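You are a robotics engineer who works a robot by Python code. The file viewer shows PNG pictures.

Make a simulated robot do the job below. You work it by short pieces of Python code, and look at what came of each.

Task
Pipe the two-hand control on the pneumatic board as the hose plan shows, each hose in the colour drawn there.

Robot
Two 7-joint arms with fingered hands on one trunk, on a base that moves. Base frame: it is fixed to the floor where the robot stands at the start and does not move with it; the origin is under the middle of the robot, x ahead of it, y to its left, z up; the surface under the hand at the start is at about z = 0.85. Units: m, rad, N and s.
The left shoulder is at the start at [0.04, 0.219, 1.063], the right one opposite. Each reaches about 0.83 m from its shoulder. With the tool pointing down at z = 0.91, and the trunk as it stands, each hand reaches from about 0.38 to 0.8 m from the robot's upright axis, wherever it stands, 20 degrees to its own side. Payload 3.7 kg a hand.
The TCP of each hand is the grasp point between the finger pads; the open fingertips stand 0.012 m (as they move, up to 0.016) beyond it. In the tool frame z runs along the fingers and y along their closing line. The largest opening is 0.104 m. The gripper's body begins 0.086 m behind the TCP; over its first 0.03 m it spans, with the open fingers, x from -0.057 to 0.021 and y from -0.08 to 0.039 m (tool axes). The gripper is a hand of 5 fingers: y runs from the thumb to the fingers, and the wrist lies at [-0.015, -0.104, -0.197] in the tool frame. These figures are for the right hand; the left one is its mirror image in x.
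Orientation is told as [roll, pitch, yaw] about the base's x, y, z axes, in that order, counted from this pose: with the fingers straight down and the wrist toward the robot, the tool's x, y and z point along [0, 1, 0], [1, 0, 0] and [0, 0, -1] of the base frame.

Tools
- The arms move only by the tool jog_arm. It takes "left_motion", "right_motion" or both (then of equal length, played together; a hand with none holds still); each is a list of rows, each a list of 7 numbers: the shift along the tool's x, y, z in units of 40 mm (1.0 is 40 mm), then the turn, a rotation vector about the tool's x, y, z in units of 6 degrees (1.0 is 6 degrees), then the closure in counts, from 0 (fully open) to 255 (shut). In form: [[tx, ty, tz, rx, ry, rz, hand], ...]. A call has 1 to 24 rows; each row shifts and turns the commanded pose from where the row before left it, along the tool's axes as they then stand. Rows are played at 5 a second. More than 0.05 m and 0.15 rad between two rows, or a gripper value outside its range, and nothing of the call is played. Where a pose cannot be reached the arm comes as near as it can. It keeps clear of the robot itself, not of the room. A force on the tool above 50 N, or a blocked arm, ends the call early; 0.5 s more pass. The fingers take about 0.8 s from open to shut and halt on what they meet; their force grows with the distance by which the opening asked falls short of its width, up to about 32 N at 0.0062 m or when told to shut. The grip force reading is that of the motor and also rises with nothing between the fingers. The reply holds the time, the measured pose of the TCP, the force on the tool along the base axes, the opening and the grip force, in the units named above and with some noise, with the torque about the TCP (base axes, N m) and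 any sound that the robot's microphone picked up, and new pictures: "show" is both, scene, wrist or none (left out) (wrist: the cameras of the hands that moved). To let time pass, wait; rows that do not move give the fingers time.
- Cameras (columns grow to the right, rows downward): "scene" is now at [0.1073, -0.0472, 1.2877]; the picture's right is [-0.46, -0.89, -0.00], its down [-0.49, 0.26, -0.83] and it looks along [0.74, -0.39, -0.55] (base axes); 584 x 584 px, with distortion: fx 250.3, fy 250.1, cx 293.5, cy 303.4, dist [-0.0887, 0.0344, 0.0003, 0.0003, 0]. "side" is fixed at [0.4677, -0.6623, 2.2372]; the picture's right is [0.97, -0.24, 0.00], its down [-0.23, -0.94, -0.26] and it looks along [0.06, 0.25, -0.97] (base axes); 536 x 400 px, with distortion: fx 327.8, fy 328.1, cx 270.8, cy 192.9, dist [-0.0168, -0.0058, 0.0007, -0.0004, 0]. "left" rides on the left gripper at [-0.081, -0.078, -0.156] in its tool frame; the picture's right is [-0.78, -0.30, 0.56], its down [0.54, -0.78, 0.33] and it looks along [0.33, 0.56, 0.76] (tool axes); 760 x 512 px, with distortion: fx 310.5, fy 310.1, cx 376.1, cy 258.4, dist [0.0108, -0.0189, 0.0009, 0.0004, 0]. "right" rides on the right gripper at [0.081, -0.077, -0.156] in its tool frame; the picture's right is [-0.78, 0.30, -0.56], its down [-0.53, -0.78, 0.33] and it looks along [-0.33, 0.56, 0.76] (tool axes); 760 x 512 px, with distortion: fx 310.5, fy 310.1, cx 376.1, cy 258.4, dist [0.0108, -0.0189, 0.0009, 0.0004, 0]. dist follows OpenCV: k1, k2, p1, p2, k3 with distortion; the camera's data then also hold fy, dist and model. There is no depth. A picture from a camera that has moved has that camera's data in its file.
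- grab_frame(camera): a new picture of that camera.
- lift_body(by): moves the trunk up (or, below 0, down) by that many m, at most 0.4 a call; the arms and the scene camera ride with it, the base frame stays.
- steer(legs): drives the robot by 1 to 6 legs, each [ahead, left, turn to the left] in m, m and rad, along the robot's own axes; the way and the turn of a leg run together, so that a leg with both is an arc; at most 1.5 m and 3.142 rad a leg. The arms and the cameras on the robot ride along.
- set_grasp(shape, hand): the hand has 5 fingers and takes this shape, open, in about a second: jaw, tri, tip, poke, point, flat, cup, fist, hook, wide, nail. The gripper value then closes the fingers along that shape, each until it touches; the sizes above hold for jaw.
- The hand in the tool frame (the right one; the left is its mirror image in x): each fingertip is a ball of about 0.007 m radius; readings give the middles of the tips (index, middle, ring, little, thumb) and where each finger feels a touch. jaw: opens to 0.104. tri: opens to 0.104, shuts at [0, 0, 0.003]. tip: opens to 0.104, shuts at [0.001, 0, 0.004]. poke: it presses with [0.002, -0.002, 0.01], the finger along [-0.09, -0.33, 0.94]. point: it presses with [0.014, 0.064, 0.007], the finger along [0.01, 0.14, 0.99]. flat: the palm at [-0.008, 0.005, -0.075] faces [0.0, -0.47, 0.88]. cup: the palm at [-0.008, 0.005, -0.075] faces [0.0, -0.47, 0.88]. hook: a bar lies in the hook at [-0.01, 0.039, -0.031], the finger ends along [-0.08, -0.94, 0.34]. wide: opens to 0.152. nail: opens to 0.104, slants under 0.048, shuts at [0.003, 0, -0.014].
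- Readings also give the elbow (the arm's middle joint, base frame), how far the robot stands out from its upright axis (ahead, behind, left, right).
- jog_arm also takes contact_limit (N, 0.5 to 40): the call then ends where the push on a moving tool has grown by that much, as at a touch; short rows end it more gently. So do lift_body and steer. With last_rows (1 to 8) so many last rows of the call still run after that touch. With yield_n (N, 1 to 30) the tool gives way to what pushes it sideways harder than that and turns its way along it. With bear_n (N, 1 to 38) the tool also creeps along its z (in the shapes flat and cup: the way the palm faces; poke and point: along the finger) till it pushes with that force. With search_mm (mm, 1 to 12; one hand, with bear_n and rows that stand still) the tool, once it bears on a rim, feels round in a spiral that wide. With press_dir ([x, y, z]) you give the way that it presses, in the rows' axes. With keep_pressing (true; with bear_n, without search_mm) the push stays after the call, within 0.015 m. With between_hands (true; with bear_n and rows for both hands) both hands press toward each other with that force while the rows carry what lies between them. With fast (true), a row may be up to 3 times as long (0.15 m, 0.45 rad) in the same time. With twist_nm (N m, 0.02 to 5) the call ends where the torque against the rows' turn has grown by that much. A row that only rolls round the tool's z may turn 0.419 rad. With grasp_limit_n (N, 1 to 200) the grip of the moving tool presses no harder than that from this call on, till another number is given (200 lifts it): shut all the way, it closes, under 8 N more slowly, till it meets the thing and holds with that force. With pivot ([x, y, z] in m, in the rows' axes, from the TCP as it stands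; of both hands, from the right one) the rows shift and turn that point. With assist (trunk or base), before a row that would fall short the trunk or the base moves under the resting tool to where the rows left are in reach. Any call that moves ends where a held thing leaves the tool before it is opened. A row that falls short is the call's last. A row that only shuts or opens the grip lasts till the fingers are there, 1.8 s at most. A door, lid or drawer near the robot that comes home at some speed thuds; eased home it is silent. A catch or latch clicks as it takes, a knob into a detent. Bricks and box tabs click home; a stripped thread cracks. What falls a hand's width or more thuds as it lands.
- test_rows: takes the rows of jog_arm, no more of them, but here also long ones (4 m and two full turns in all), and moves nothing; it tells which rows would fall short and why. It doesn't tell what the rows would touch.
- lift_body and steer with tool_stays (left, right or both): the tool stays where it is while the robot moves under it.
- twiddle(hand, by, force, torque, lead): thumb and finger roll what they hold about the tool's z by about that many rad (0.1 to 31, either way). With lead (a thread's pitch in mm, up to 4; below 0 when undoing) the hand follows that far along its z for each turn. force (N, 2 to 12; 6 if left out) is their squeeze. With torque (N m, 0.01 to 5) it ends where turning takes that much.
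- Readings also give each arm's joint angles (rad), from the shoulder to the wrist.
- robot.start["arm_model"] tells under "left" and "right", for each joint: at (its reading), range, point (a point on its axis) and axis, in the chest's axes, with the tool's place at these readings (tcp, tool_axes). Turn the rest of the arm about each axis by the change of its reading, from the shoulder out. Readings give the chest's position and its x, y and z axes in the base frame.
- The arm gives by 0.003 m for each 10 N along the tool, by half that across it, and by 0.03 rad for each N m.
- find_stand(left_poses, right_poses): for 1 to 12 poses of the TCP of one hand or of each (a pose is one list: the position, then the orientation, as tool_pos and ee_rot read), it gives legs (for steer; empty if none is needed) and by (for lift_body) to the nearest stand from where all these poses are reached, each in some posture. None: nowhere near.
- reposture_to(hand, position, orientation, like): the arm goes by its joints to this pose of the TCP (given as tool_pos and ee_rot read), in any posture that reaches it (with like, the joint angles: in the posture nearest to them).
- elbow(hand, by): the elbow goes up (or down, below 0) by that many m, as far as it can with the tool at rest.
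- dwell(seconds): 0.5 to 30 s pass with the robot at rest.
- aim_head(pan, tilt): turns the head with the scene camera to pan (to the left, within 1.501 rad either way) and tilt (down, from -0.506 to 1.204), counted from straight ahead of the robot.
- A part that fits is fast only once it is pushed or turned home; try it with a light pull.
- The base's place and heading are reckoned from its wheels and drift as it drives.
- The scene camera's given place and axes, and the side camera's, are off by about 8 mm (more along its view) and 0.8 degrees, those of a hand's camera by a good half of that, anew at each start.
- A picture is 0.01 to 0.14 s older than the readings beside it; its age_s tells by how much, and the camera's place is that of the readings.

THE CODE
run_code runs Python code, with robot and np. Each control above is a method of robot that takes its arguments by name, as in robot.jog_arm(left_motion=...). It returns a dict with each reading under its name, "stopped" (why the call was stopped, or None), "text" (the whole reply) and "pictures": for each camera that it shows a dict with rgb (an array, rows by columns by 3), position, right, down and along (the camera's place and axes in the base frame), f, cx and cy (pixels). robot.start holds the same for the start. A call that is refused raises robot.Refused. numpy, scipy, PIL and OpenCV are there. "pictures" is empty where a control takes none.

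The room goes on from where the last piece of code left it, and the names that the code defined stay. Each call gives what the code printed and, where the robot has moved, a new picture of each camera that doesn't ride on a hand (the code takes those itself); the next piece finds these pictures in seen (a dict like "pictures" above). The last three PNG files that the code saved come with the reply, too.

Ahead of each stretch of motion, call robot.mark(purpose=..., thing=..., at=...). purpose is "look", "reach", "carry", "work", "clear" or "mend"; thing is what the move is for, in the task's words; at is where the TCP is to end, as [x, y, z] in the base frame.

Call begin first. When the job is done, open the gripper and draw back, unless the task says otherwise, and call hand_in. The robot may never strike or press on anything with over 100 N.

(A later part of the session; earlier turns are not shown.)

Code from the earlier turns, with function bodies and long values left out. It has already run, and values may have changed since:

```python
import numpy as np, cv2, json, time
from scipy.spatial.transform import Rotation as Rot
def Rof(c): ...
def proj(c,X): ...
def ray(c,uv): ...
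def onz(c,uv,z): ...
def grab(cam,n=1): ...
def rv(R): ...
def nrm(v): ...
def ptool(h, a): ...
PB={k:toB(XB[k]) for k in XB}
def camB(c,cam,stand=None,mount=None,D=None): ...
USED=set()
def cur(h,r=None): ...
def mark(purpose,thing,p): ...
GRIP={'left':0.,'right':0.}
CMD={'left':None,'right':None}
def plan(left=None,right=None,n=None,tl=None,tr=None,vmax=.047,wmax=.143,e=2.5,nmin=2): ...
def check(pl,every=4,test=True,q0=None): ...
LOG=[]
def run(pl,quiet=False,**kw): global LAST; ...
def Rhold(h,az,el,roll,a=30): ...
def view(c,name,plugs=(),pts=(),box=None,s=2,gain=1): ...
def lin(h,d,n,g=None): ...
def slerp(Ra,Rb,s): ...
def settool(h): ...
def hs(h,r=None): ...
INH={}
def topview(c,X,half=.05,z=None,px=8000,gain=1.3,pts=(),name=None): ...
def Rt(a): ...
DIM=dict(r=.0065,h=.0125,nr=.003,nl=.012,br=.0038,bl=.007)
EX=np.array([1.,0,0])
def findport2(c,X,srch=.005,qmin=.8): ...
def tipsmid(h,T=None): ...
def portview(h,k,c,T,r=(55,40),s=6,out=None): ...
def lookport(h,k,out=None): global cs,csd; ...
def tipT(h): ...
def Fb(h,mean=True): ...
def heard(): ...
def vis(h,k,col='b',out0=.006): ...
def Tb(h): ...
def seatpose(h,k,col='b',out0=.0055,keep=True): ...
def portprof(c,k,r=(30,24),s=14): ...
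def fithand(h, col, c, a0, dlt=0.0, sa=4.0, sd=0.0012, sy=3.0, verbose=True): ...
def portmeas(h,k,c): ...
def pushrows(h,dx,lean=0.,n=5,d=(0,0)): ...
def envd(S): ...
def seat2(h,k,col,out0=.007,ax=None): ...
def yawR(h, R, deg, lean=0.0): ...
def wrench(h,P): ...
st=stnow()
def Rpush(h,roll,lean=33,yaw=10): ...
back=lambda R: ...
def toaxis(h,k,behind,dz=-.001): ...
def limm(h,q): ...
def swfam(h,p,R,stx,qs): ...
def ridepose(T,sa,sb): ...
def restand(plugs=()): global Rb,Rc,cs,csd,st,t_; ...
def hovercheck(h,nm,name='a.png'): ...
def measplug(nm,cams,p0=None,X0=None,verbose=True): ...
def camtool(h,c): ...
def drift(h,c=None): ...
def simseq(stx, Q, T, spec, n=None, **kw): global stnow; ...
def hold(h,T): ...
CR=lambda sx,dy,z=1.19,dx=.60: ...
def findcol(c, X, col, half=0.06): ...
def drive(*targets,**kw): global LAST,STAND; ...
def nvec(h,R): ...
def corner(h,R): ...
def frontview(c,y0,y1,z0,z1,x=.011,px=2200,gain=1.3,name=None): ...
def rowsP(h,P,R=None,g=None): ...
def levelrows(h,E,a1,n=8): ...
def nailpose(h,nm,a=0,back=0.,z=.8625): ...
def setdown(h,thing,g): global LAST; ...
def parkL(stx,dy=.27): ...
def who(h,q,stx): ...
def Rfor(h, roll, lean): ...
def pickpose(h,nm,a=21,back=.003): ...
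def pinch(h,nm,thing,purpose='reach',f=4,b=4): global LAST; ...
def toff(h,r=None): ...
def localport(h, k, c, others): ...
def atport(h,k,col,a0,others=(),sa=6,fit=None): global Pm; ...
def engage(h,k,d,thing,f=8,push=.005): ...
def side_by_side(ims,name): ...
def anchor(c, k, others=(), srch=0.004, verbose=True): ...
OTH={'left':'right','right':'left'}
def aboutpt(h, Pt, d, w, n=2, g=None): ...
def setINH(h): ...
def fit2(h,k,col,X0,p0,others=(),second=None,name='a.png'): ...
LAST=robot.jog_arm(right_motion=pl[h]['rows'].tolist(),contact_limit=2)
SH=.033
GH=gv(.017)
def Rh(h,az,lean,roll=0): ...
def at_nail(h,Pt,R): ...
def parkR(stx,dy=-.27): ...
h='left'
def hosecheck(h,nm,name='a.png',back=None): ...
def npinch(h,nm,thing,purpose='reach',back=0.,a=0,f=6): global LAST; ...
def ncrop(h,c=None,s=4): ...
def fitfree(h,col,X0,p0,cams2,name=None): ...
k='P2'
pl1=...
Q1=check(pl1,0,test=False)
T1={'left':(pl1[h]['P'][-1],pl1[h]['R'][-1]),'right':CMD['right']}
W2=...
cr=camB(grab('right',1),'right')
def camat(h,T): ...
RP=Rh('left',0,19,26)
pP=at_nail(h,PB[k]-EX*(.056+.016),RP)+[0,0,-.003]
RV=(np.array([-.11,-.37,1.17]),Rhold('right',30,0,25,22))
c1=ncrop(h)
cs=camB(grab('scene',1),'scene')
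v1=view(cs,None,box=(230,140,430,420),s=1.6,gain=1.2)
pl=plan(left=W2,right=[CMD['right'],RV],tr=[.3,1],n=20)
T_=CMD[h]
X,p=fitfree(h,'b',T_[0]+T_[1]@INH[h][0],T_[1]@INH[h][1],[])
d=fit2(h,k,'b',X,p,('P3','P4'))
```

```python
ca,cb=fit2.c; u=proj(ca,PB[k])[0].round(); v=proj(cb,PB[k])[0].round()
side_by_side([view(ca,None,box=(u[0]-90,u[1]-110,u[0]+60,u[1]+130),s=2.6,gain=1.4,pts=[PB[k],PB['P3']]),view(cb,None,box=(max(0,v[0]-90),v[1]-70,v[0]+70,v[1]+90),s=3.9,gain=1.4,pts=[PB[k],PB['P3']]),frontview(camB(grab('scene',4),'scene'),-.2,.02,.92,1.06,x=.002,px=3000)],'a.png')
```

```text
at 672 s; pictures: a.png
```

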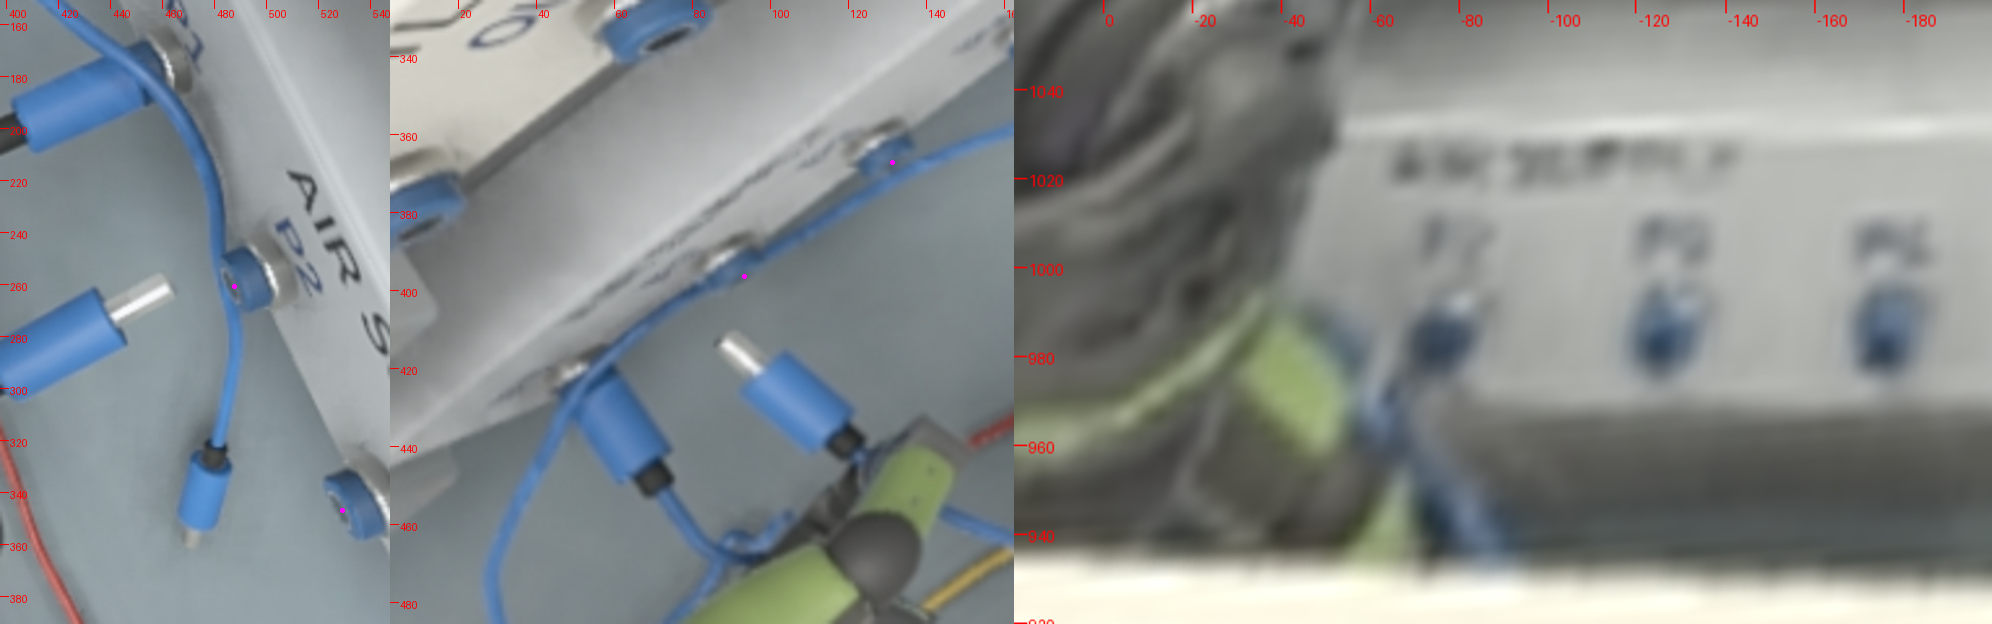

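```python
def camfront(h,T): return (T[0]+T[1]@CT_[h]).round(4)
CT_={h_:camtool(h_,grab(h_,1))['position'] for h_ in OTH}
tip=fit2.X+fit2.p*.026; Qr=Rot.from_rotvec(EX*np.radians(9)); p1=Qr.apply(fit2.p); Qa=Rot.from_rotvec(nrm(np.cross(p1,EX))*np.radians(5)); w=(Qa*Qr).as_rotvec()
pl=aboutpt(h,tip,d-[.004,0,0],w,4); T_=(pl[h]['P'][-1],pl[h]['R'][-1]); print(camfront(h,T_),(Qa*Qr).apply(fit2.p).round(3)); check(pl,0,test=False)
```

```text
[-0.018 -0.104  1.147] [0.993 0.037 0.114]
rows 4
left card 0.022 gus 0.087 board 0.004 table 0.099 wall 0.111 other 0.158 chest 0.165 -err -0.000 lim 0.521
at 672 s; pictures: none, as the robot has not moved
```

```python
run(pl,quiet=True); T_=CMD[h]; d=fit2(h,k,'b',T_[0]+T_[1]@INH[h][0],T_[1]@INH[h][1],('P3','P4')); setINH(h)
```

```text
anchor [('P2', '1.9', 'q0.86'), ('P3', '2.0', 'q0.98'), ('P4', '2.0', 'q0.98')]
   anchor [('P4', '1.9', 'q0.99')]
   2-view: tip->port [ 2.9  3.2 -1. ] dir [0.995 0.031 0.09 ] edges [109, 47] tips-plug [-31.4   1.1  -4.8]
at 674 s; pictures: scene, side, a.png
```

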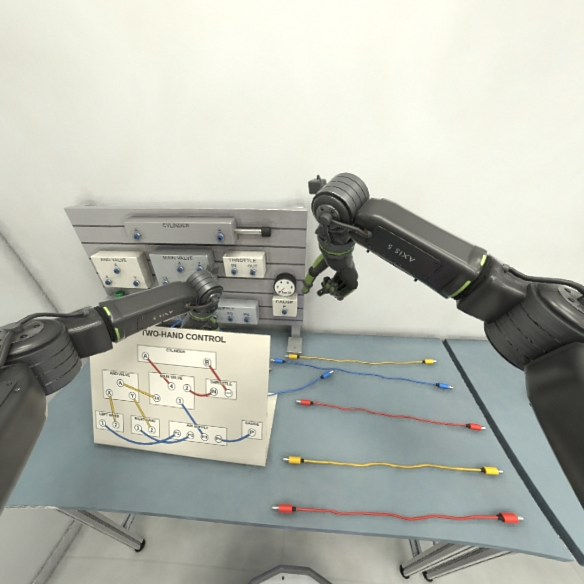

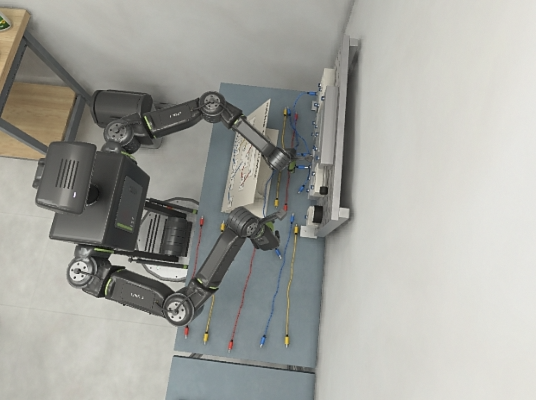

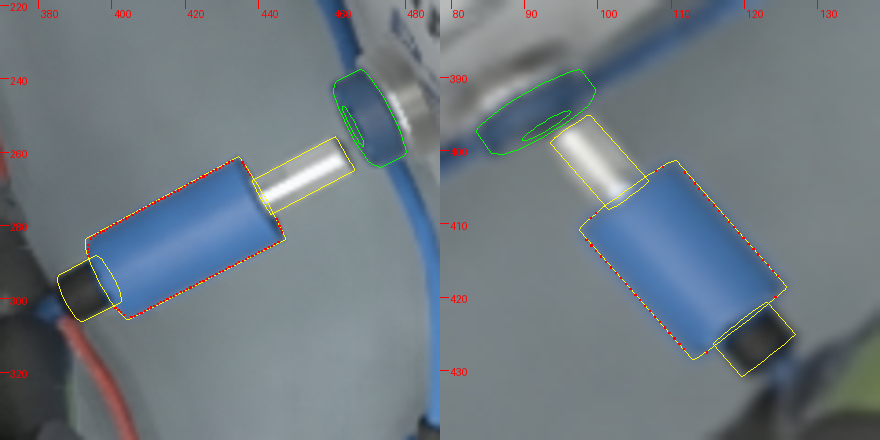

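```python
def remeas(h,k,col,oth):
    T_=CMD[h]; d=fit2(h,k,col,T_[0]+T_[1]@INH[h][0],T_[1]@INH[h][1],oth); setINH(h); return d
def anchor(c,k,others=(),srch=.004,verbose=False):
    rs=[]
    for o in (k,)+tuple(others):
        if o in USED and o!=k: continue
        uv=findport2(c,PB[o],srch=srch,qmin=.8)
        if uv is None: continue
        w=np.cross(ray(c,uv),nrm(PB[o]-c['position']))
        if np.linalg.norm(w)*np.linalg.norm(PB[o]-c['position'])<.008: rs.append((o,w,findport2.q))
    if not rs: print('   anchor: no port'); return dict(c)
    good=[r for r in rs if r[2]>.92] or rs; own=[w for o,w,q in good if o==k]; w=own[0] if own else np.mean([w for o,w,q in good],0)
    o=dict(c); o['right'],o['down'],o['along']=(Rot.from_rotvec(w).as_matrix()@Rof(c)).T
    if verbose: print('   anchor',[(n,'%.1f'%(np.linalg.norm(w_)*np.linalg.norm(PB[n]-c['position'])*1000),'q%.2f'%q) for n,w_,q in rs])
    return o
mark('work','third blue hose into air supply P2',CMD[h][0]+d+[.006,0,0])
run(lin(h,[.0005,d[1],d[2]],2),quiet=True); d=remeas(h,k,'b',('P3','P4'))
if np.linalg.norm(d[1:])<.0013:
    pa,Ra=CMD[h]; P=[pa+[s,d[1],d[2]+max(0,s-d[0])*.2] for s in np.arange(1,9)*.0013]
    pl=rowsP(h,P); LAST=robot.jog_arm(**{h+'_motion':pl[h]['rows'].tolist()},contact_limit=3); LOG.append(LAST); print((LAST['stopped'] or '')[:70],Fb(h),toff(h))
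    settool(h); d=remeas(h,k,'b',('P3','P4')); print(fit2.c[0]['position'].round(3))
```

```text
2-view: tip->port [1.6 0.3 0.3] dir [0.995 0.032 0.096] edges [109, 47] tips-plug [-31.8   1.1  -3.5]
stopped in row 6 (left hand): the force on the tool changed by as much [-2.4 -0.5  0. ] NO TOUCH
   2-view: tip->port [-2.7 -0.2 -0.2] dir [0.995 0.03  0.092] edges [107, 47] tips-plug [-30.1   0.6  -4.1]
[-0.013 -0.102  1.147]
at 676 s; pictures: scene, side, a.png
```

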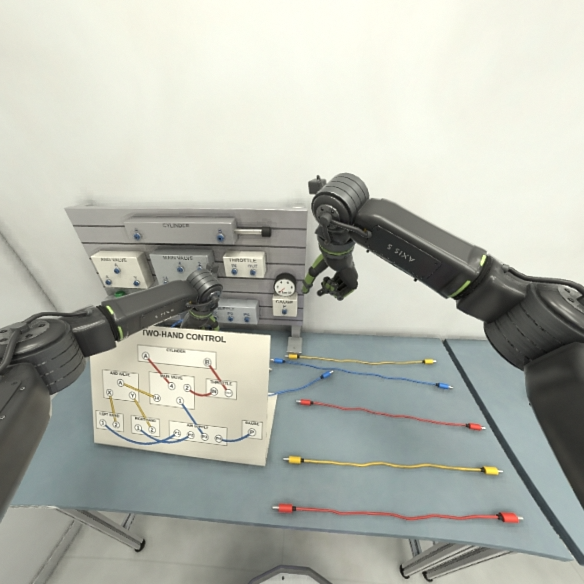

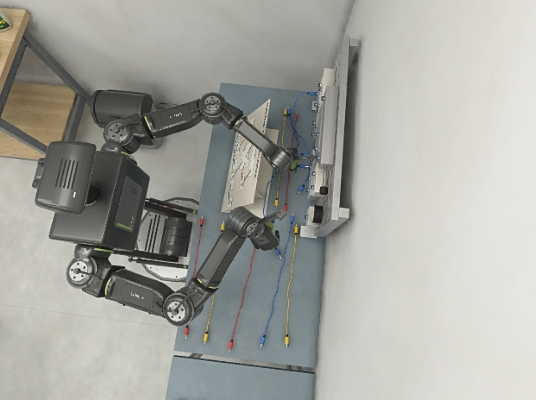

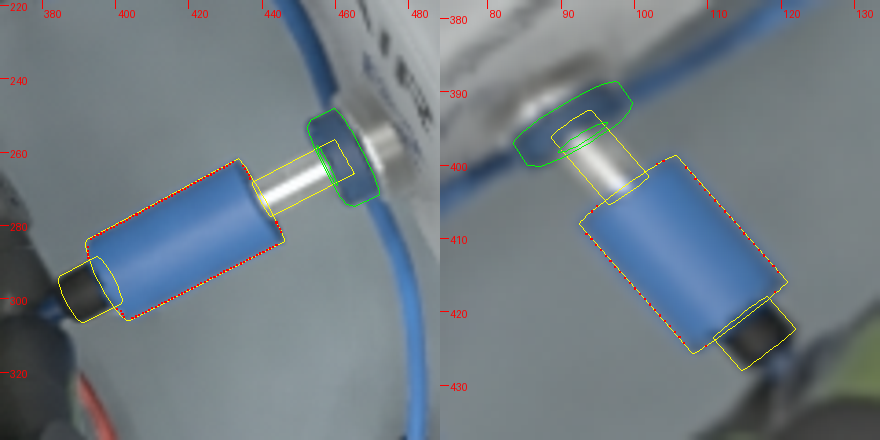

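```python
def leanback(h,k,lean,yaw,adv,n=5):
    B=fit2.X-fit2.p*.021; R=CMD[h][1]; w=rv(yawR(h,R,yaw,lean)@R.T); return aboutpt(h,B,np.r_[adv,(PB[k]-B)[1:]*.8],w,n)
pl=leanback(h,k,12,6,.005); T_=(pl[h]['P'][-1],pl[h]['R'][-1]); print(camfront(h,T_),np.degrees(np.arcsin(T_[1][0,2]))); check(pl,0,test=False)
run(pl,quiet=True,grasp_limit_n=24)
def pstate(h,k,col,oth,name='a.png'):
    d=fit2(h,k,col,fit2.X,fit2.p,oth,name=name); F_,M_=wrench(h,PB[k]+(cur(h)[0]-fit2.T[0])*0); print('   F',F_,'M',M_,toff(h),heard(),'cam x %.3f'%fit2.c[0]['position'][0]); return d
cmd=CMD[h]; fit2.T=cmd; d=pstate(h,k,'b',('P3','P4')); CMD[h]=cmd; print(hs(h))
```

```text
[-0.033 -0.096  1.153] 25.989213495226696
rows 5
left card 0.015 gus 0.099 board 0.003 table 0.099 wall 0.110 other 0.153 chest 0.164 -err -0.000 lim 0.543
   2-view: tip->port [-5.2  0.8 -2.1] dir [0.998 0.013 0.062] edges [104, 49] tips-plug [-29.1   1.   -7.2]
   F [-3.  -0.5 -0.1] M [ 0.034 -0.006  0.009] NO TOUCH [] cam x -0.034
w 0.0 gf 24.6 idx [ -4.3   1.3 -14.9] th [ -2.1  -4.8 -16.1] touch None
at 678 s; pictures: scene, side, a.png
```

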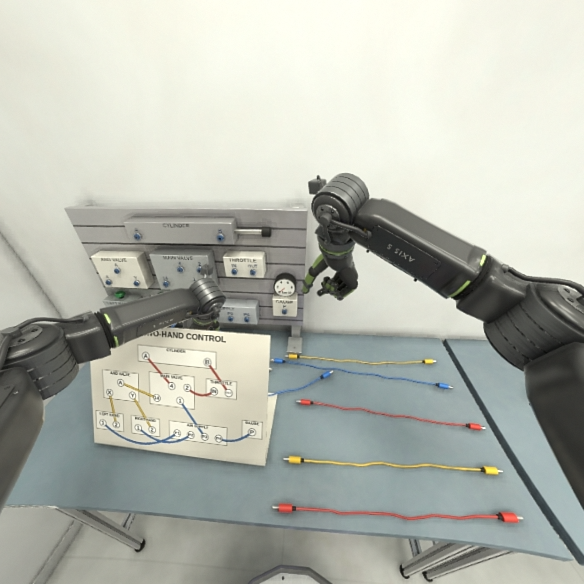

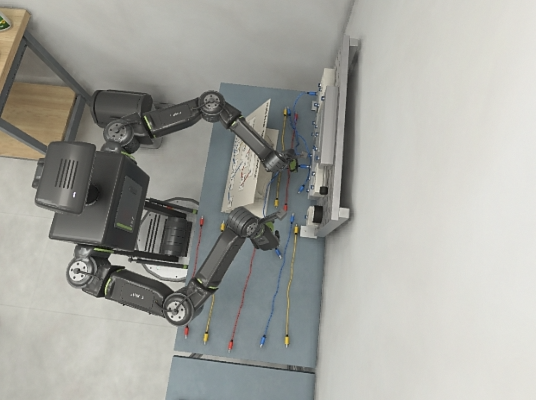

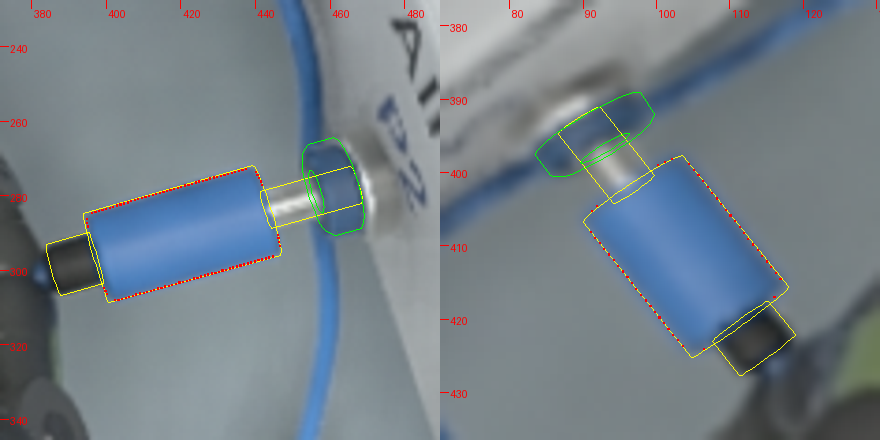

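```python
def presshome(h,k,col,oth,steps=(.008,.007,.006,.005),look=True,fmax=31):
    for i,s in enumerate(steps):
        F_,M_=wrench(h,PB[k]); dl=np.clip([-M_[2]*.018,M_[1]*.018],-.002,.002)
        pl=lin(h,[s,dl[0],dl[1]],3); ok=run(pl,quiet=True); hd=heard(); cmd=CMD[h]; F_,M_=wrench(h,PB[k]); print(' step',i,(dl*1000).round(1),F_,M_,toff(h),hd)
        if any('snap' in l for l in hd): return True
        if look: fit2(h,k,col,fit2.X,fit2.p,oth); CMD[h]=cmd
        if not ok or np.abs(F_[1:]).max()>6 or F_[0]<-fmax: return False
    return False
ok=presshome(h,k,'b',('P3','P4')); print(ok,hs(h)); cam0=grab(h,2); print(camB(cam0,h)['position'].round(3)); ncrop(h,cam0).save('b.png')
```

```text
step 0 [-0.2 -0.1] [-14.4  -0.5   0.7] [-0.013  0.046  0.   ] NO TOUCH []
   2-view: tip->port [-6.9 -0.6  0.1] dir [ 0.998 -0.009  0.066] edges [101, 46] tips-plug [-26.8  -0.7  -2. ]
 step 1 [-0.   0.8] [-19.   -1.5   0.3] [0.032 0.006 0.062] NO TOUCH ['heard: snap']
True w 0.0 gf 23.7 idx [ -4.3   1.3 -14.9] th [ -2.1  -4.8 -16.1] touch [[-4.9, -0.4, -11.9], None, None, None, None]
[-0.024 -0.097  1.153]
at 680 s; pictures: scene, side, a.png, b.png
```

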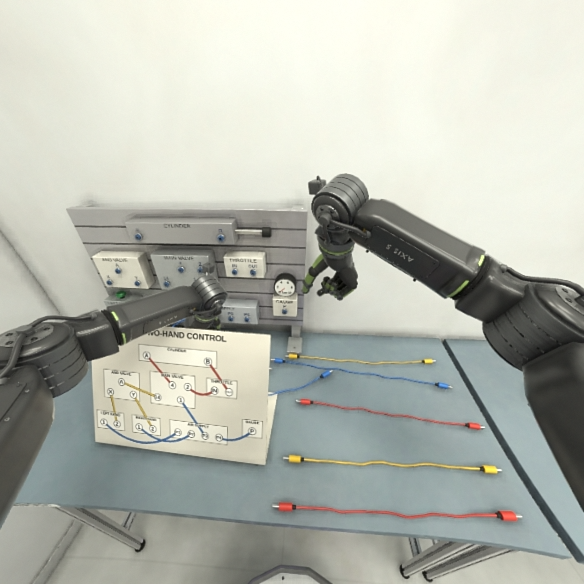

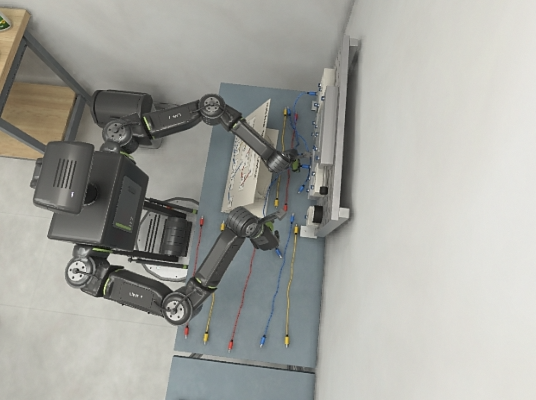

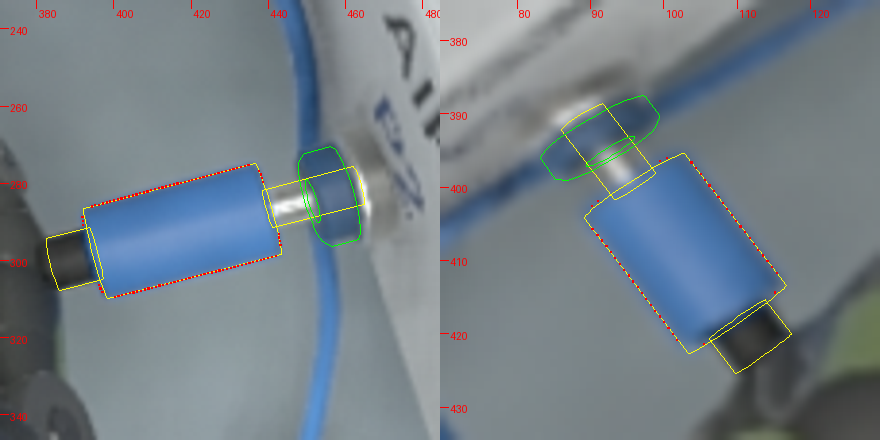

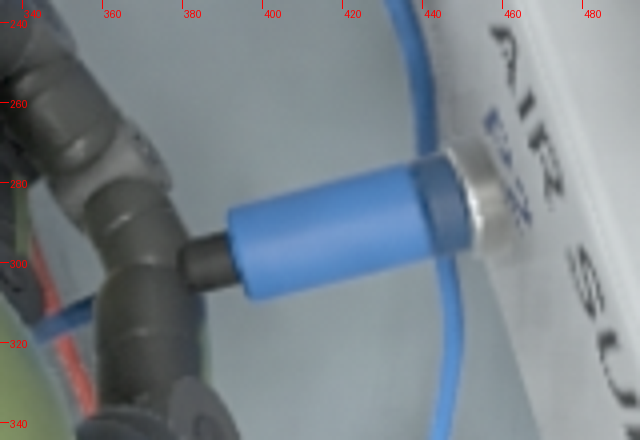

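```python
def pulltest(h,k,thing,f=6.):
    F_,_=wrench(h,PB[k]); s=(-F_[0]+f)/2.1*.001; mark('work',thing+', light pull',CMD[h][0]-EX*s)
    run(lin(h,[-s,0,0],4),quiet=True); F_,M_=wrench(h,PB[k]); print('   pull',F_,heard()); c0_=grab(h,2); c=camB(c0_,h)
    return view(c,None,box=tuple((proj(c,PB[k]-EX*.016)[0].round()+[-55,-35]).tolist()+(proj(c,PB[k]-EX*.016)[0].round()+[55,35]).tolist()),s=4,gain=1.4)
im=pulltest(h,k,'third blue hose in P2'); USED.add(k)
cs=camB(grab('scene',3),'scene'); cr=camB(grab('right',3),'right'); X0=onz(cs,[327,375],.857); print(X0)
r_=findcol(cr,X0,'b',.04); print(r_); measplug('b3a',[cs,cr],X0=r_[0],p0=r_[1]*np.sign(-r_[1][1]))
side_by_side([im,topview(cr,PB['b3a'],.09,z=.856,px=1600)],'a.png')
```

```text
pull [2.9 1.1 1.1] []
[-0.084 -0.425  0.857]
(array([-0.082, -0.42 ,  0.857]), array([-0.559,  0.829,  0.   ]))
b3a [ -81.8 -420.2  857. ] az -55.4 moved 0.7
at 681 s; pictures: scene, side, a.png
```

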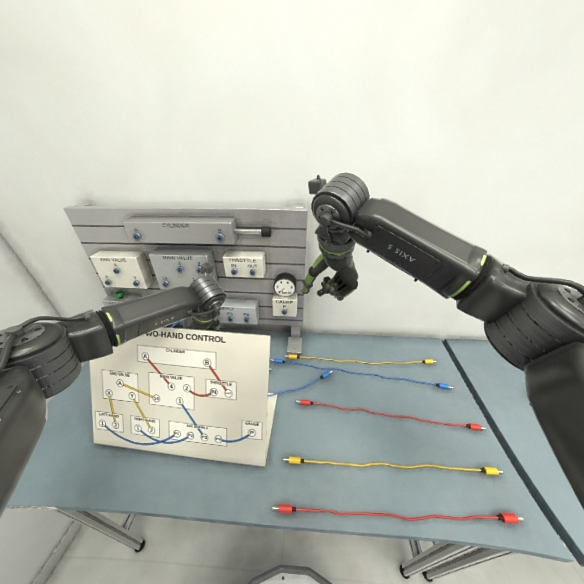

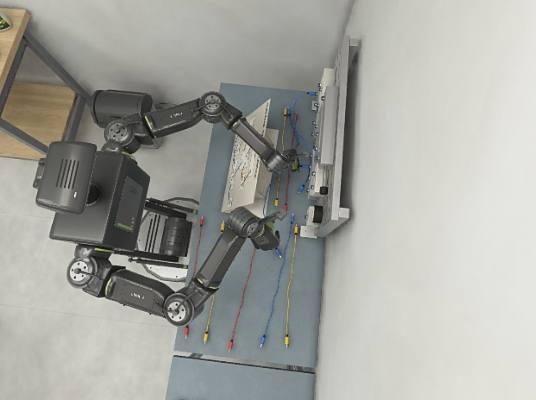

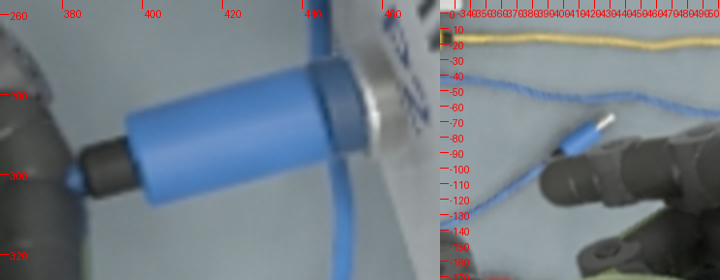

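```python
run(lin(h,[-.004,0,0],2),quiet=True); print(wrench(h,PB[k])[0])
settool('right'); pa,Ra=CMD[h]; G,Rp=nailpose(h,'b3a',back=SH); nb=nvec(h,Ra)
WLp=[(pa+[.002,0,0],Ra,GH),(pa+nb*.03+[-.004,0,0],Ra,GH),(np.array([-.07,-.16,1.075]),slerp(Ra,Rp,.3),GH),(np.array([-.085,-.32,1.07]),slerp(Ra,Rp,.75),GH),(G+[0,.0,.09],Rp,GH),(G+[0,0,.022],Rp,GH)]
pl=plan(left=WLp,right=[parkR(st,-.24),parkR(st,-.24)],tl=[.11,.22,.42,.64,.86,1],tr=[.55,1],n=24); pl[h]['rows'][:,6]=GH; Q2=check(pl,0,test=False); print(Q2[h].round(2))
```

```text
[ 9.  -1.2  2.8]
rows 24
left card 0.015 gus 0.100 board 0.020 table 0.008 wall 0.127 other 0.075 chest 0.078 -err -0.000 lim 0.233
right card 0.118 gus 0.242 board 0.115 table 0.306 wall 0.185 other 0.075 chest 0.128 -err -0.000 lim 0.221
[ 1.37 -0.17 -1.91  0.89 -2.19  1.36 -1.27]
at 682 s; pictures: scene, side
```

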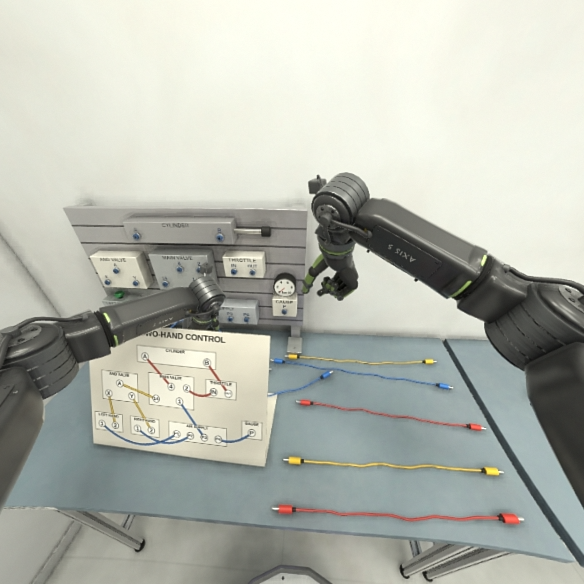

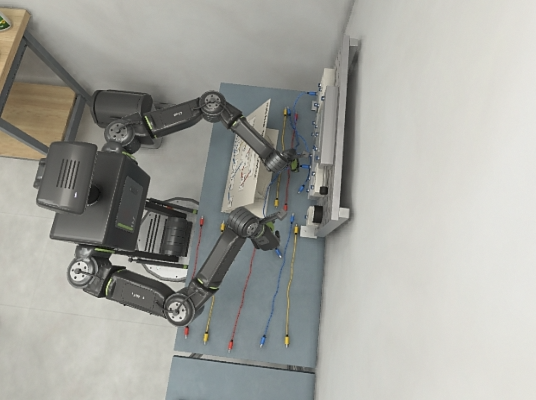

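```python
mark('reach','third blue hose, other end',G); run(pl,quiet=True,grasp_limit_n=8); hosecheck(h,'b3a')
```

```text
b3a [ -81.5 -420.9  856.9] az -54.0 moved 0.7
  to go [  0.4  -1.8 -23.5] turn 1.4
at 689 s; pictures: scene, side, a.png
```

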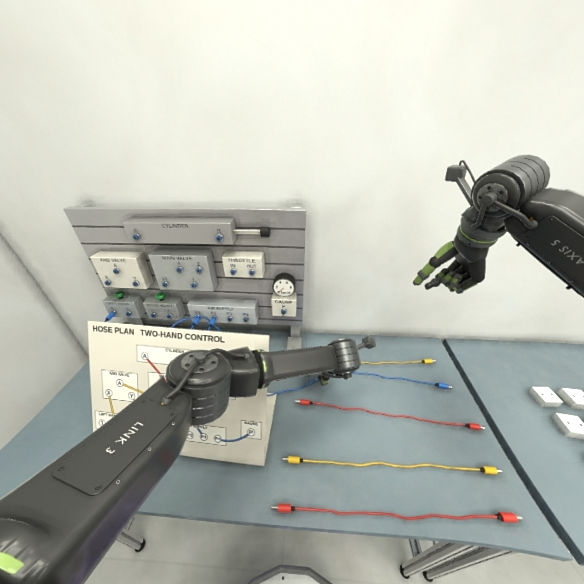

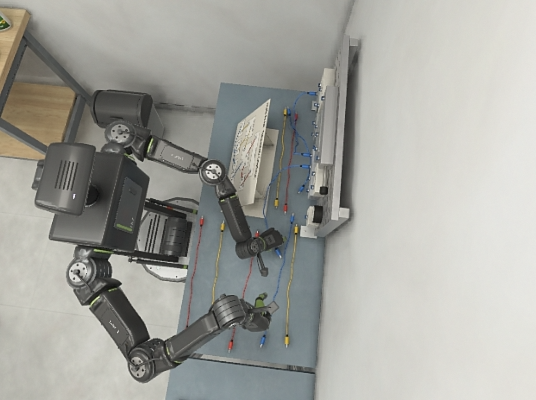

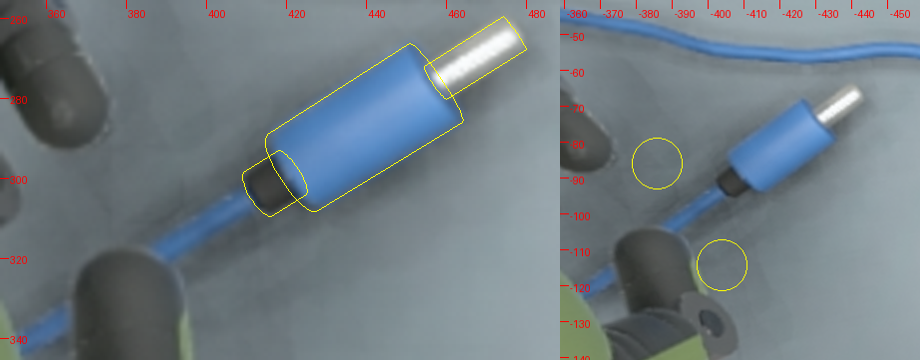

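```python
def npinch(h,nm,thing,purpose='reach',back=None,a=0,f=8):
    global LAST
    G,R=nailpose(h,nm,a=a,back=SH if back is None else back); mark(purpose,thing,G+[0,0,-.003]); g=GRIP[h]
    pl=plan(**{h:[(G+[0,0,.003],R,g),(G+[0,0,-.009],R,g)]},n=7,e=.5,**{'t'+h[0]:[.43,1]})
    LAST=robot.jog_arm(**{h+'_motion':pl[h]['rows'].tolist()},contact_limit=3); LOG.append(LAST)
    tz=lambda:((cur(h)[0]+np.array(LAST[h+'_fingertips'])[[0,4]]@R.T)[:,2]*1000).round(1); s='  down: %s %s %s'%(tz(),Fb(h),'stopped' if LAST['stopped'] else 'NO STOP')
    if tz().min()>863: print(s); CMD[h]=None; raise RuntimeError('stopped high')
    LAST=robot.jog_arm(**{h+'_motion':[[0,0,0,0,0,0,g]]*2+[[0,0,0,0,0,0,255]]},grasp_limit_n=f,bear_n=3,press_dir=(R.T@[0,0,-1]).tolist()); GRIP[h]=255; LOG.append(LAST)
    c_=settool(h); print(s,' shut:',tz(),Fb(h),'gf',LAST[h+'_gripper_force']); return c_
INH0={'left':(np.array([-.0325,-.001,-.0065]),ptool('left',8)),'right':(np.array([.0325,-.001,-.0075]),ptool('right',8))}
def held(h,col,name=None,cams=()):
    T_=CMD[h] or cur(h); return fitfree(h,col,T_[0]+T_[1]@INH0[h][0],T_[1]@INH0[h][1],list(cams),name)
def viewR(stx,y,z=1.17): return (np.array([stx[0]+.58,y,z]),Rhold('right',30,0,25,22))
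def viewL(stx,y,z=1.17): return (np.array([stx[0]+.58,y,z]),Rhold('left',-30,0,25,22))
c1=npinch(h,'b3a','third blue hose, other end'); settool('right'); pa,Ra=CMD[h]; RC=Rh('left',-5,18,20)
pl=plan(left=[(pa+[0,0,.014],Ra),(pa+[.004,.012,.075],slerp(Ra,RC,.15)),(np.array([-.085,-.30,1.05]),slerp(Ra,RC,.6)),(np.array([st[0]+.60,st[1]+.14,1.085]),RC)],tl=[.14,.36,.7,1],right=[viewR(st,st[1]-.15)],n=17); check(pl,0,test=False)
mark('carry','third blue hose to right-hand valve port 1',PB['R1']-EX*.07); run(pl,quiet=True); held(h,'b','a.png')
```

```text
down: [857.  858.3] [-0.1 -0.4 -0.1] stopped  shut: [856.4 857.2] [0.7 0.6 2.4] gf 6.7
rows 17
left card 0.026 gus 0.090 board 0.045 table -0.018 wall 0.152 other 0.072 chest 0.068 -err -0.000 lim 0.146
right card 0.227 gus 0.332 board 0.198 table 0.303 wall 0.185 other 0.072 chest 0.166 -err -0.000 lim 0.227
  plug in tool [-32.8  -1.6  -5.3] a 13.1 yaw -0.3 boot end - pads [-8.8 -1.8 -0.4] [99]
at 698 s; pictures: scene, side, a.png
```

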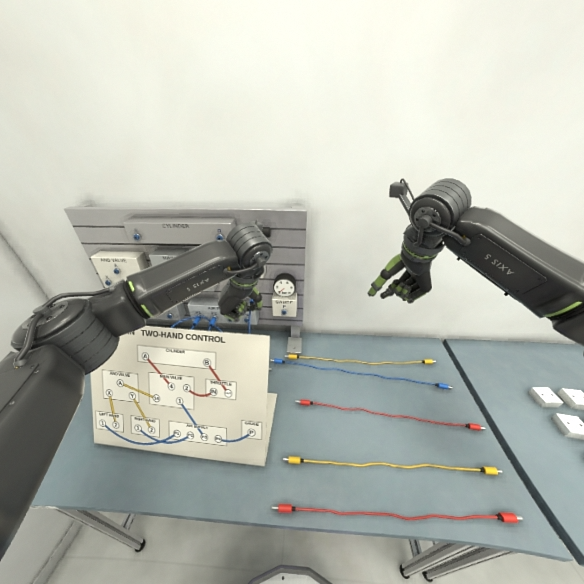

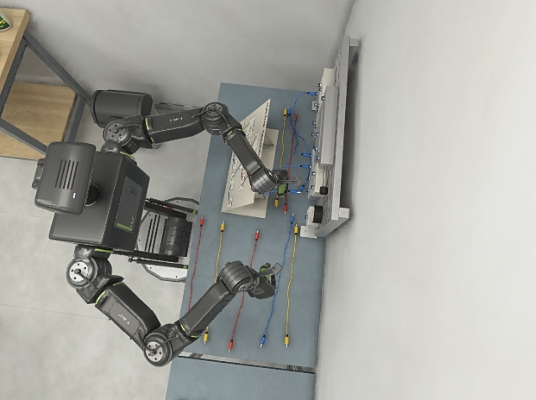

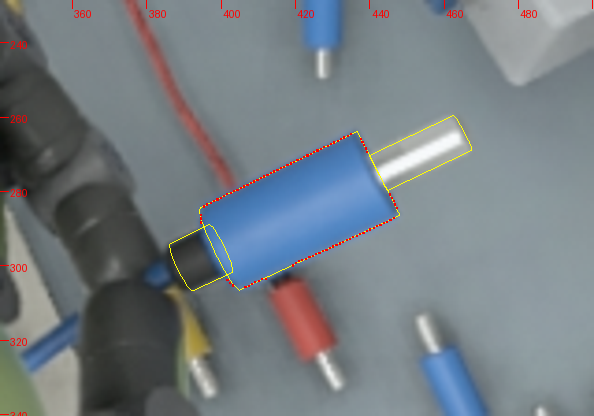

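```python
drive((-.696,-.02,0)); restand(); k='R1'; oth=('R2','L2'); settool(h); settool('right'); held(h,'b')
def portpose(h,k,roll,lean,gap):
    R=Rh(h,0,lean,roll); return PB[k]-EX*gap-R@tipT(h),R
def showpose(h,T): print('   camera',camfront(h,T),'at engagement x %.3f'%(camfront(h,T)[0]+PB[k][0]+.005-(T[0]+T[1]@tipT(h))[0]),'plug dir',(T[1]@INH[h][1]).round(3))
pP,RP=portpose(h,k,18,15,.012); showpose(h,(pP,RP)); pa,Ra=CMD[h]
pl=plan(left=[(pP+[-.008,0,.04],slerp(Ra,RP,.7)),(pP,RP)],n=7); check(pl,0,test=False); print(proj(camB(grab('right',1),'right'),PB[k]).round())
run(pl,quiet=True); X,p=held(h,'b'); d=fit2(h,k,'b',X,p,oth); setINH(h); showpose(h,CMD[h])
```

```text
stand [-0.691 -0.024  0.007  1.236] None []
  stand fit n 26 shift [2.  0.9 2.3] rms 0.20
  st [-0.689 -0.025  0.01   1.236]
  plug in tool [-31.6   1.6  -3.7] a -2.3 yaw -2.6 boot end - pads [-7.1  2.2  6.8] [101]
   camera [-0.028  0.096  1.146] at engagement x -0.011 plug dir [0.954 0.048 0.296]
rows 7
left card 0.015 gus 0.065 board 0.014 table 0.097 wall 0.121 other 0.171 chest 0.132 -err -0.000 lim 0.192
[[ 86. 399.]]
  plug in tool [-32.1   0.2  -3.6] a 3.1 yaw -2.4 boot end - pads [-7.6  0.8  4.9] [106]
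   2-view: tip->port [13.1  1.1 -2.9] dir [0.989 0.03  0.145] edges [100, 47] tips-plug [-29.8   1.1  -4.7]
   camera [-0.032  0.1    1.15 ] at engagement x -0.014 plug dir [0.989 0.03  0.145]
at 702 s; pictures: scene, side, a.png
```

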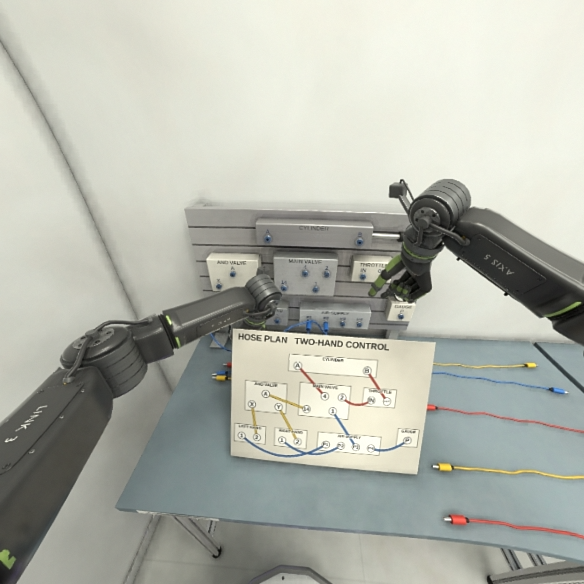

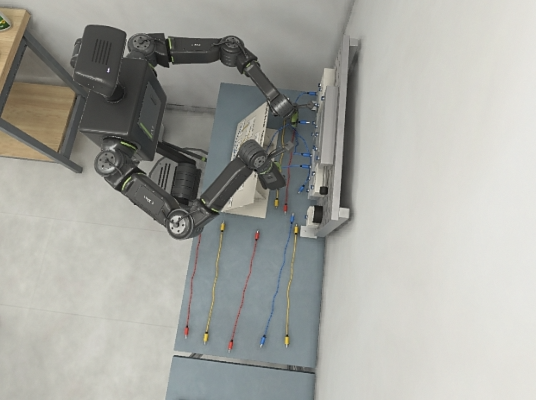

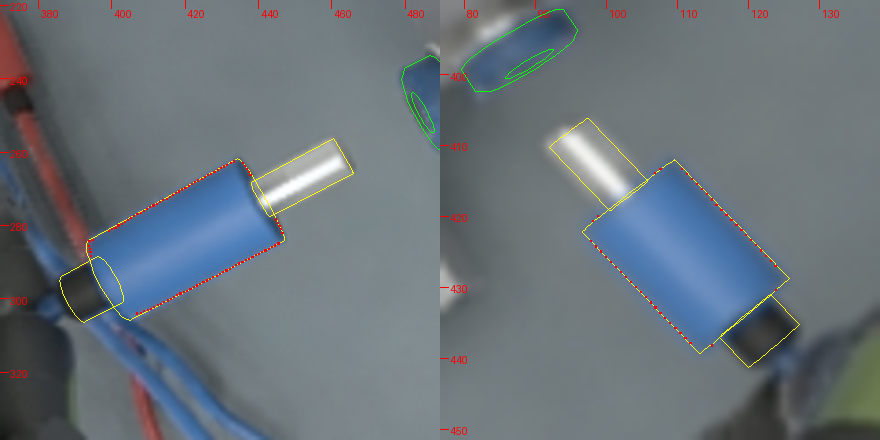

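```python
import inspect
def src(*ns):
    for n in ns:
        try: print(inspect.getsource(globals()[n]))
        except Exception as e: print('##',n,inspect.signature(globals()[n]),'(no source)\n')
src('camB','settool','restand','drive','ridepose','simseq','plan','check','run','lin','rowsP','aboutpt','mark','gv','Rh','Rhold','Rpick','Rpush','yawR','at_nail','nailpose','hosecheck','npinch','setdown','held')
```

```text
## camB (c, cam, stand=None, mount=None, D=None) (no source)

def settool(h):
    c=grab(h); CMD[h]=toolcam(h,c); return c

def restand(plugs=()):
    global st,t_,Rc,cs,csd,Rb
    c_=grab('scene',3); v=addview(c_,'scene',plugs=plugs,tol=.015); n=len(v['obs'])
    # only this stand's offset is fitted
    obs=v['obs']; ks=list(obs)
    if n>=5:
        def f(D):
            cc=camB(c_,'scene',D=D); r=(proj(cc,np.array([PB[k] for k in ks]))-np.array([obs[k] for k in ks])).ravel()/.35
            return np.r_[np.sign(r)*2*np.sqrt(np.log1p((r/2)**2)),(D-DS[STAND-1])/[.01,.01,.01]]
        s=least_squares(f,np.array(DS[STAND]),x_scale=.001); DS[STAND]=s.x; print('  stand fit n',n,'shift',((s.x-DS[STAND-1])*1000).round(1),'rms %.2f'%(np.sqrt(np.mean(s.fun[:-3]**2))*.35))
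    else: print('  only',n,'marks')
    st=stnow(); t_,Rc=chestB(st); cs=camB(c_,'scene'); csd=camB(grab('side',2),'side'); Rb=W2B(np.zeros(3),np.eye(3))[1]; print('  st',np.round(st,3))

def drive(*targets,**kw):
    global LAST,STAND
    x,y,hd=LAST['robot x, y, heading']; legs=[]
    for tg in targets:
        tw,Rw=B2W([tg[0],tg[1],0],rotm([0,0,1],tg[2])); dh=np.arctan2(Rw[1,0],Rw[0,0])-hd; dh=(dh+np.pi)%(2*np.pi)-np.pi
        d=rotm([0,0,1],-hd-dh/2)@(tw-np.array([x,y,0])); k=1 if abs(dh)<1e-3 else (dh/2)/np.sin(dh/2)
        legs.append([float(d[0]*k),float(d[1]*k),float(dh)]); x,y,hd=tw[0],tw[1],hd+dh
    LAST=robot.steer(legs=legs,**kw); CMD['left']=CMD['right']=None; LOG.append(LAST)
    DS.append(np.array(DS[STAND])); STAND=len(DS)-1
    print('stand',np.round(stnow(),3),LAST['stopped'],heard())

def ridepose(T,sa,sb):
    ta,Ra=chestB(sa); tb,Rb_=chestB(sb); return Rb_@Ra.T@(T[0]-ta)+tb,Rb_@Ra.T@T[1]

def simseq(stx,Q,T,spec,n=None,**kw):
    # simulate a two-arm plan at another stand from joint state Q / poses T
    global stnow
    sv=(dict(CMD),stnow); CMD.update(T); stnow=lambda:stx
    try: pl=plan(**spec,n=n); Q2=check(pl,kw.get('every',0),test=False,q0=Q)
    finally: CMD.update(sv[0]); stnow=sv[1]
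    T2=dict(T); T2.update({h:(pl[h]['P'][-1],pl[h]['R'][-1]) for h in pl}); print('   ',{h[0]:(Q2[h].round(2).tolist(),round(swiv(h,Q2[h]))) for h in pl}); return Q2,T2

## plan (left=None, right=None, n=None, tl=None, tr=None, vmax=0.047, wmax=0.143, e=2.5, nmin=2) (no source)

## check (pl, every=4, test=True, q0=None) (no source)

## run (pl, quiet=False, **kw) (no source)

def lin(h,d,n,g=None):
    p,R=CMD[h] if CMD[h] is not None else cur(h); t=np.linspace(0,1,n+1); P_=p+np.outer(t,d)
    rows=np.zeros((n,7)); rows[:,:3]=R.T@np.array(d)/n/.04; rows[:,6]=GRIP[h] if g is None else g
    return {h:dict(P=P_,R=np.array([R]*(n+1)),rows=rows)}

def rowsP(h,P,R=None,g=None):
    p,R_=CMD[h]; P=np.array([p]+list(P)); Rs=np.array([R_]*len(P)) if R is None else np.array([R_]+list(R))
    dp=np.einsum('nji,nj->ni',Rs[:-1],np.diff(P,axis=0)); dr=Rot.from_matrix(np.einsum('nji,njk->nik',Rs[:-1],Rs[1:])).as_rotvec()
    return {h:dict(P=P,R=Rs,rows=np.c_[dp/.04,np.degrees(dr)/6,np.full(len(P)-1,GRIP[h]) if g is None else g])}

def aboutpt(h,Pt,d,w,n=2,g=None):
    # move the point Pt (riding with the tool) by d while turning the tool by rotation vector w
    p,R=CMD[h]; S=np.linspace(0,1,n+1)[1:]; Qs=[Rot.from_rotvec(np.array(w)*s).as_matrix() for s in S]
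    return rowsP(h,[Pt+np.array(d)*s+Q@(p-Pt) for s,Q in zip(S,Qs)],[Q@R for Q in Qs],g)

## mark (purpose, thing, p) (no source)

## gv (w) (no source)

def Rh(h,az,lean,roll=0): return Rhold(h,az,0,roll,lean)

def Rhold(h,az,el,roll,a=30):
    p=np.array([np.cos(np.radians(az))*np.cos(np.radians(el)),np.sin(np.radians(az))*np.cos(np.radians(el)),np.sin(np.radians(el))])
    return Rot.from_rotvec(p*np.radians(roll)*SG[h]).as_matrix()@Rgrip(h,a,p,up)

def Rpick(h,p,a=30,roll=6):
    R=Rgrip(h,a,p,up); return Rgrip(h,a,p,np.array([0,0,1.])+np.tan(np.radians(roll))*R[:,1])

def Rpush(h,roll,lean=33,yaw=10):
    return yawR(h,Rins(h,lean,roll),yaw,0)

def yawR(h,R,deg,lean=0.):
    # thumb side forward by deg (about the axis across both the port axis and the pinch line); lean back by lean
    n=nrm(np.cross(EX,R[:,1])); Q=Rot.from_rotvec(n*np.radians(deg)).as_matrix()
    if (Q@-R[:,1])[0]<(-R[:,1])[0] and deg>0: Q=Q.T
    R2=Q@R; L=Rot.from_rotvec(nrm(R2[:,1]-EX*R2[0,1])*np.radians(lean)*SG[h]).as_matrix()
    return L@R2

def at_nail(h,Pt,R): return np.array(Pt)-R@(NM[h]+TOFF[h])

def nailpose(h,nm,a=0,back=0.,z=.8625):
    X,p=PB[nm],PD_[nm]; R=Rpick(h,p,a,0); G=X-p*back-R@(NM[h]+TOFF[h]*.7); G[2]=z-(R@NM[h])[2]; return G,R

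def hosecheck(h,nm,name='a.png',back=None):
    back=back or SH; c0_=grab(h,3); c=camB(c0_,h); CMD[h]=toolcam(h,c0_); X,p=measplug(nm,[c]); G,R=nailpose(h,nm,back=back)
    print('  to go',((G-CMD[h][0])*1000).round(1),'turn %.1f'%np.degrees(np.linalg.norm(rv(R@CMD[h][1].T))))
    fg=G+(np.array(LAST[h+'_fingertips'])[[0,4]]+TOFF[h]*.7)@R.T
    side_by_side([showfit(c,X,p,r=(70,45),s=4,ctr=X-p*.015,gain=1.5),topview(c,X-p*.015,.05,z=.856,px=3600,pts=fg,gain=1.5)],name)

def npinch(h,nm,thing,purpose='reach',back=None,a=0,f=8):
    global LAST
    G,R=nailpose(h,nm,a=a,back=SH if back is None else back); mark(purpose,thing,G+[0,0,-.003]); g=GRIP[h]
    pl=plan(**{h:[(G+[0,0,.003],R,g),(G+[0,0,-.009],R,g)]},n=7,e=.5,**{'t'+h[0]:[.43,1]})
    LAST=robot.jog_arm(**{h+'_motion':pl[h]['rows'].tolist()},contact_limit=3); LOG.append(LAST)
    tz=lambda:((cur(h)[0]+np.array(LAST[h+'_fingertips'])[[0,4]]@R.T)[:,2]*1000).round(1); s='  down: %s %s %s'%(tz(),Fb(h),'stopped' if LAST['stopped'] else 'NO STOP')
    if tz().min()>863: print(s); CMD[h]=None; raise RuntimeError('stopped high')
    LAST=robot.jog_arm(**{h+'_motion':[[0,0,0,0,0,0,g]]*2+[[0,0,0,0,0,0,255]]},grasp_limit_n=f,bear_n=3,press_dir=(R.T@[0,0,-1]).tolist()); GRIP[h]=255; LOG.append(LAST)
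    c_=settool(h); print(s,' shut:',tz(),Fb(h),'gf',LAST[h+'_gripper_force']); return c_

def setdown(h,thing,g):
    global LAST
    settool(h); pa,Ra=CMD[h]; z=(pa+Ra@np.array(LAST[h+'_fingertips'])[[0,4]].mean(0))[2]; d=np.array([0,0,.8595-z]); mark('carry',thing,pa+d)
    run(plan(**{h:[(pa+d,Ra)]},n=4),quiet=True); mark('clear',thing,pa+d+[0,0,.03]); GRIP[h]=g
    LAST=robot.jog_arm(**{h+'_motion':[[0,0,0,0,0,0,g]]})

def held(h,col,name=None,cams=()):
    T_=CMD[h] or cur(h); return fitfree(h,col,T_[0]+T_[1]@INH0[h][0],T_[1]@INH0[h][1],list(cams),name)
at 702 s; pictures: none, as the robot has not moved
```

```python
tip=fit2.X+fit2.p*(DIM['h']+DIM['nl']); d=PB[k]-tip; print(d)
w=np.radians(1.5)*np.array([0,1.,0])+np.array([0,0,-.02])
mark('carry','blue hose plug to R1',CMD[h][0]+d-EX*.0035)
pl=aboutpt(h,tip,d-EX*.0035,w,3); T=(pl[h]['P'][-1],pl[h]['R'][-1]); showpose(h,T)
run(pl,contact_limit=3); d=remeas(h,k,'b',oth); print(Fb(h))
```

```text
[ 0.013  0.001 -0.003]
   camera [-0.018  0.101  1.147] at engagement x -0.010 plug dir [0.993 0.01  0.119]
  ! left joints allow a turn about the tool's z of: [3.316, -0.524]
l p [-59.  120.1 961.4] F [-0.1 -0.5  0.6] T [ 0.03  0.   -0.02] w 0.0001 gf 8 q [ 1.4   0.28 -1.45  1.06 -2.13  1.63 -0.72] sw 82 dev [ 0.4 -1.  -2.6] 0.4deg
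   2-view: tip->port [2.  0.  0.9] dir [0.992 0.012 0.123] edges [107, 46] tips-plug [-30.1   2.9  -3.9]
[-0.1 -0.5  0.6]
at 703 s; pictures: scene, side, a.png
```

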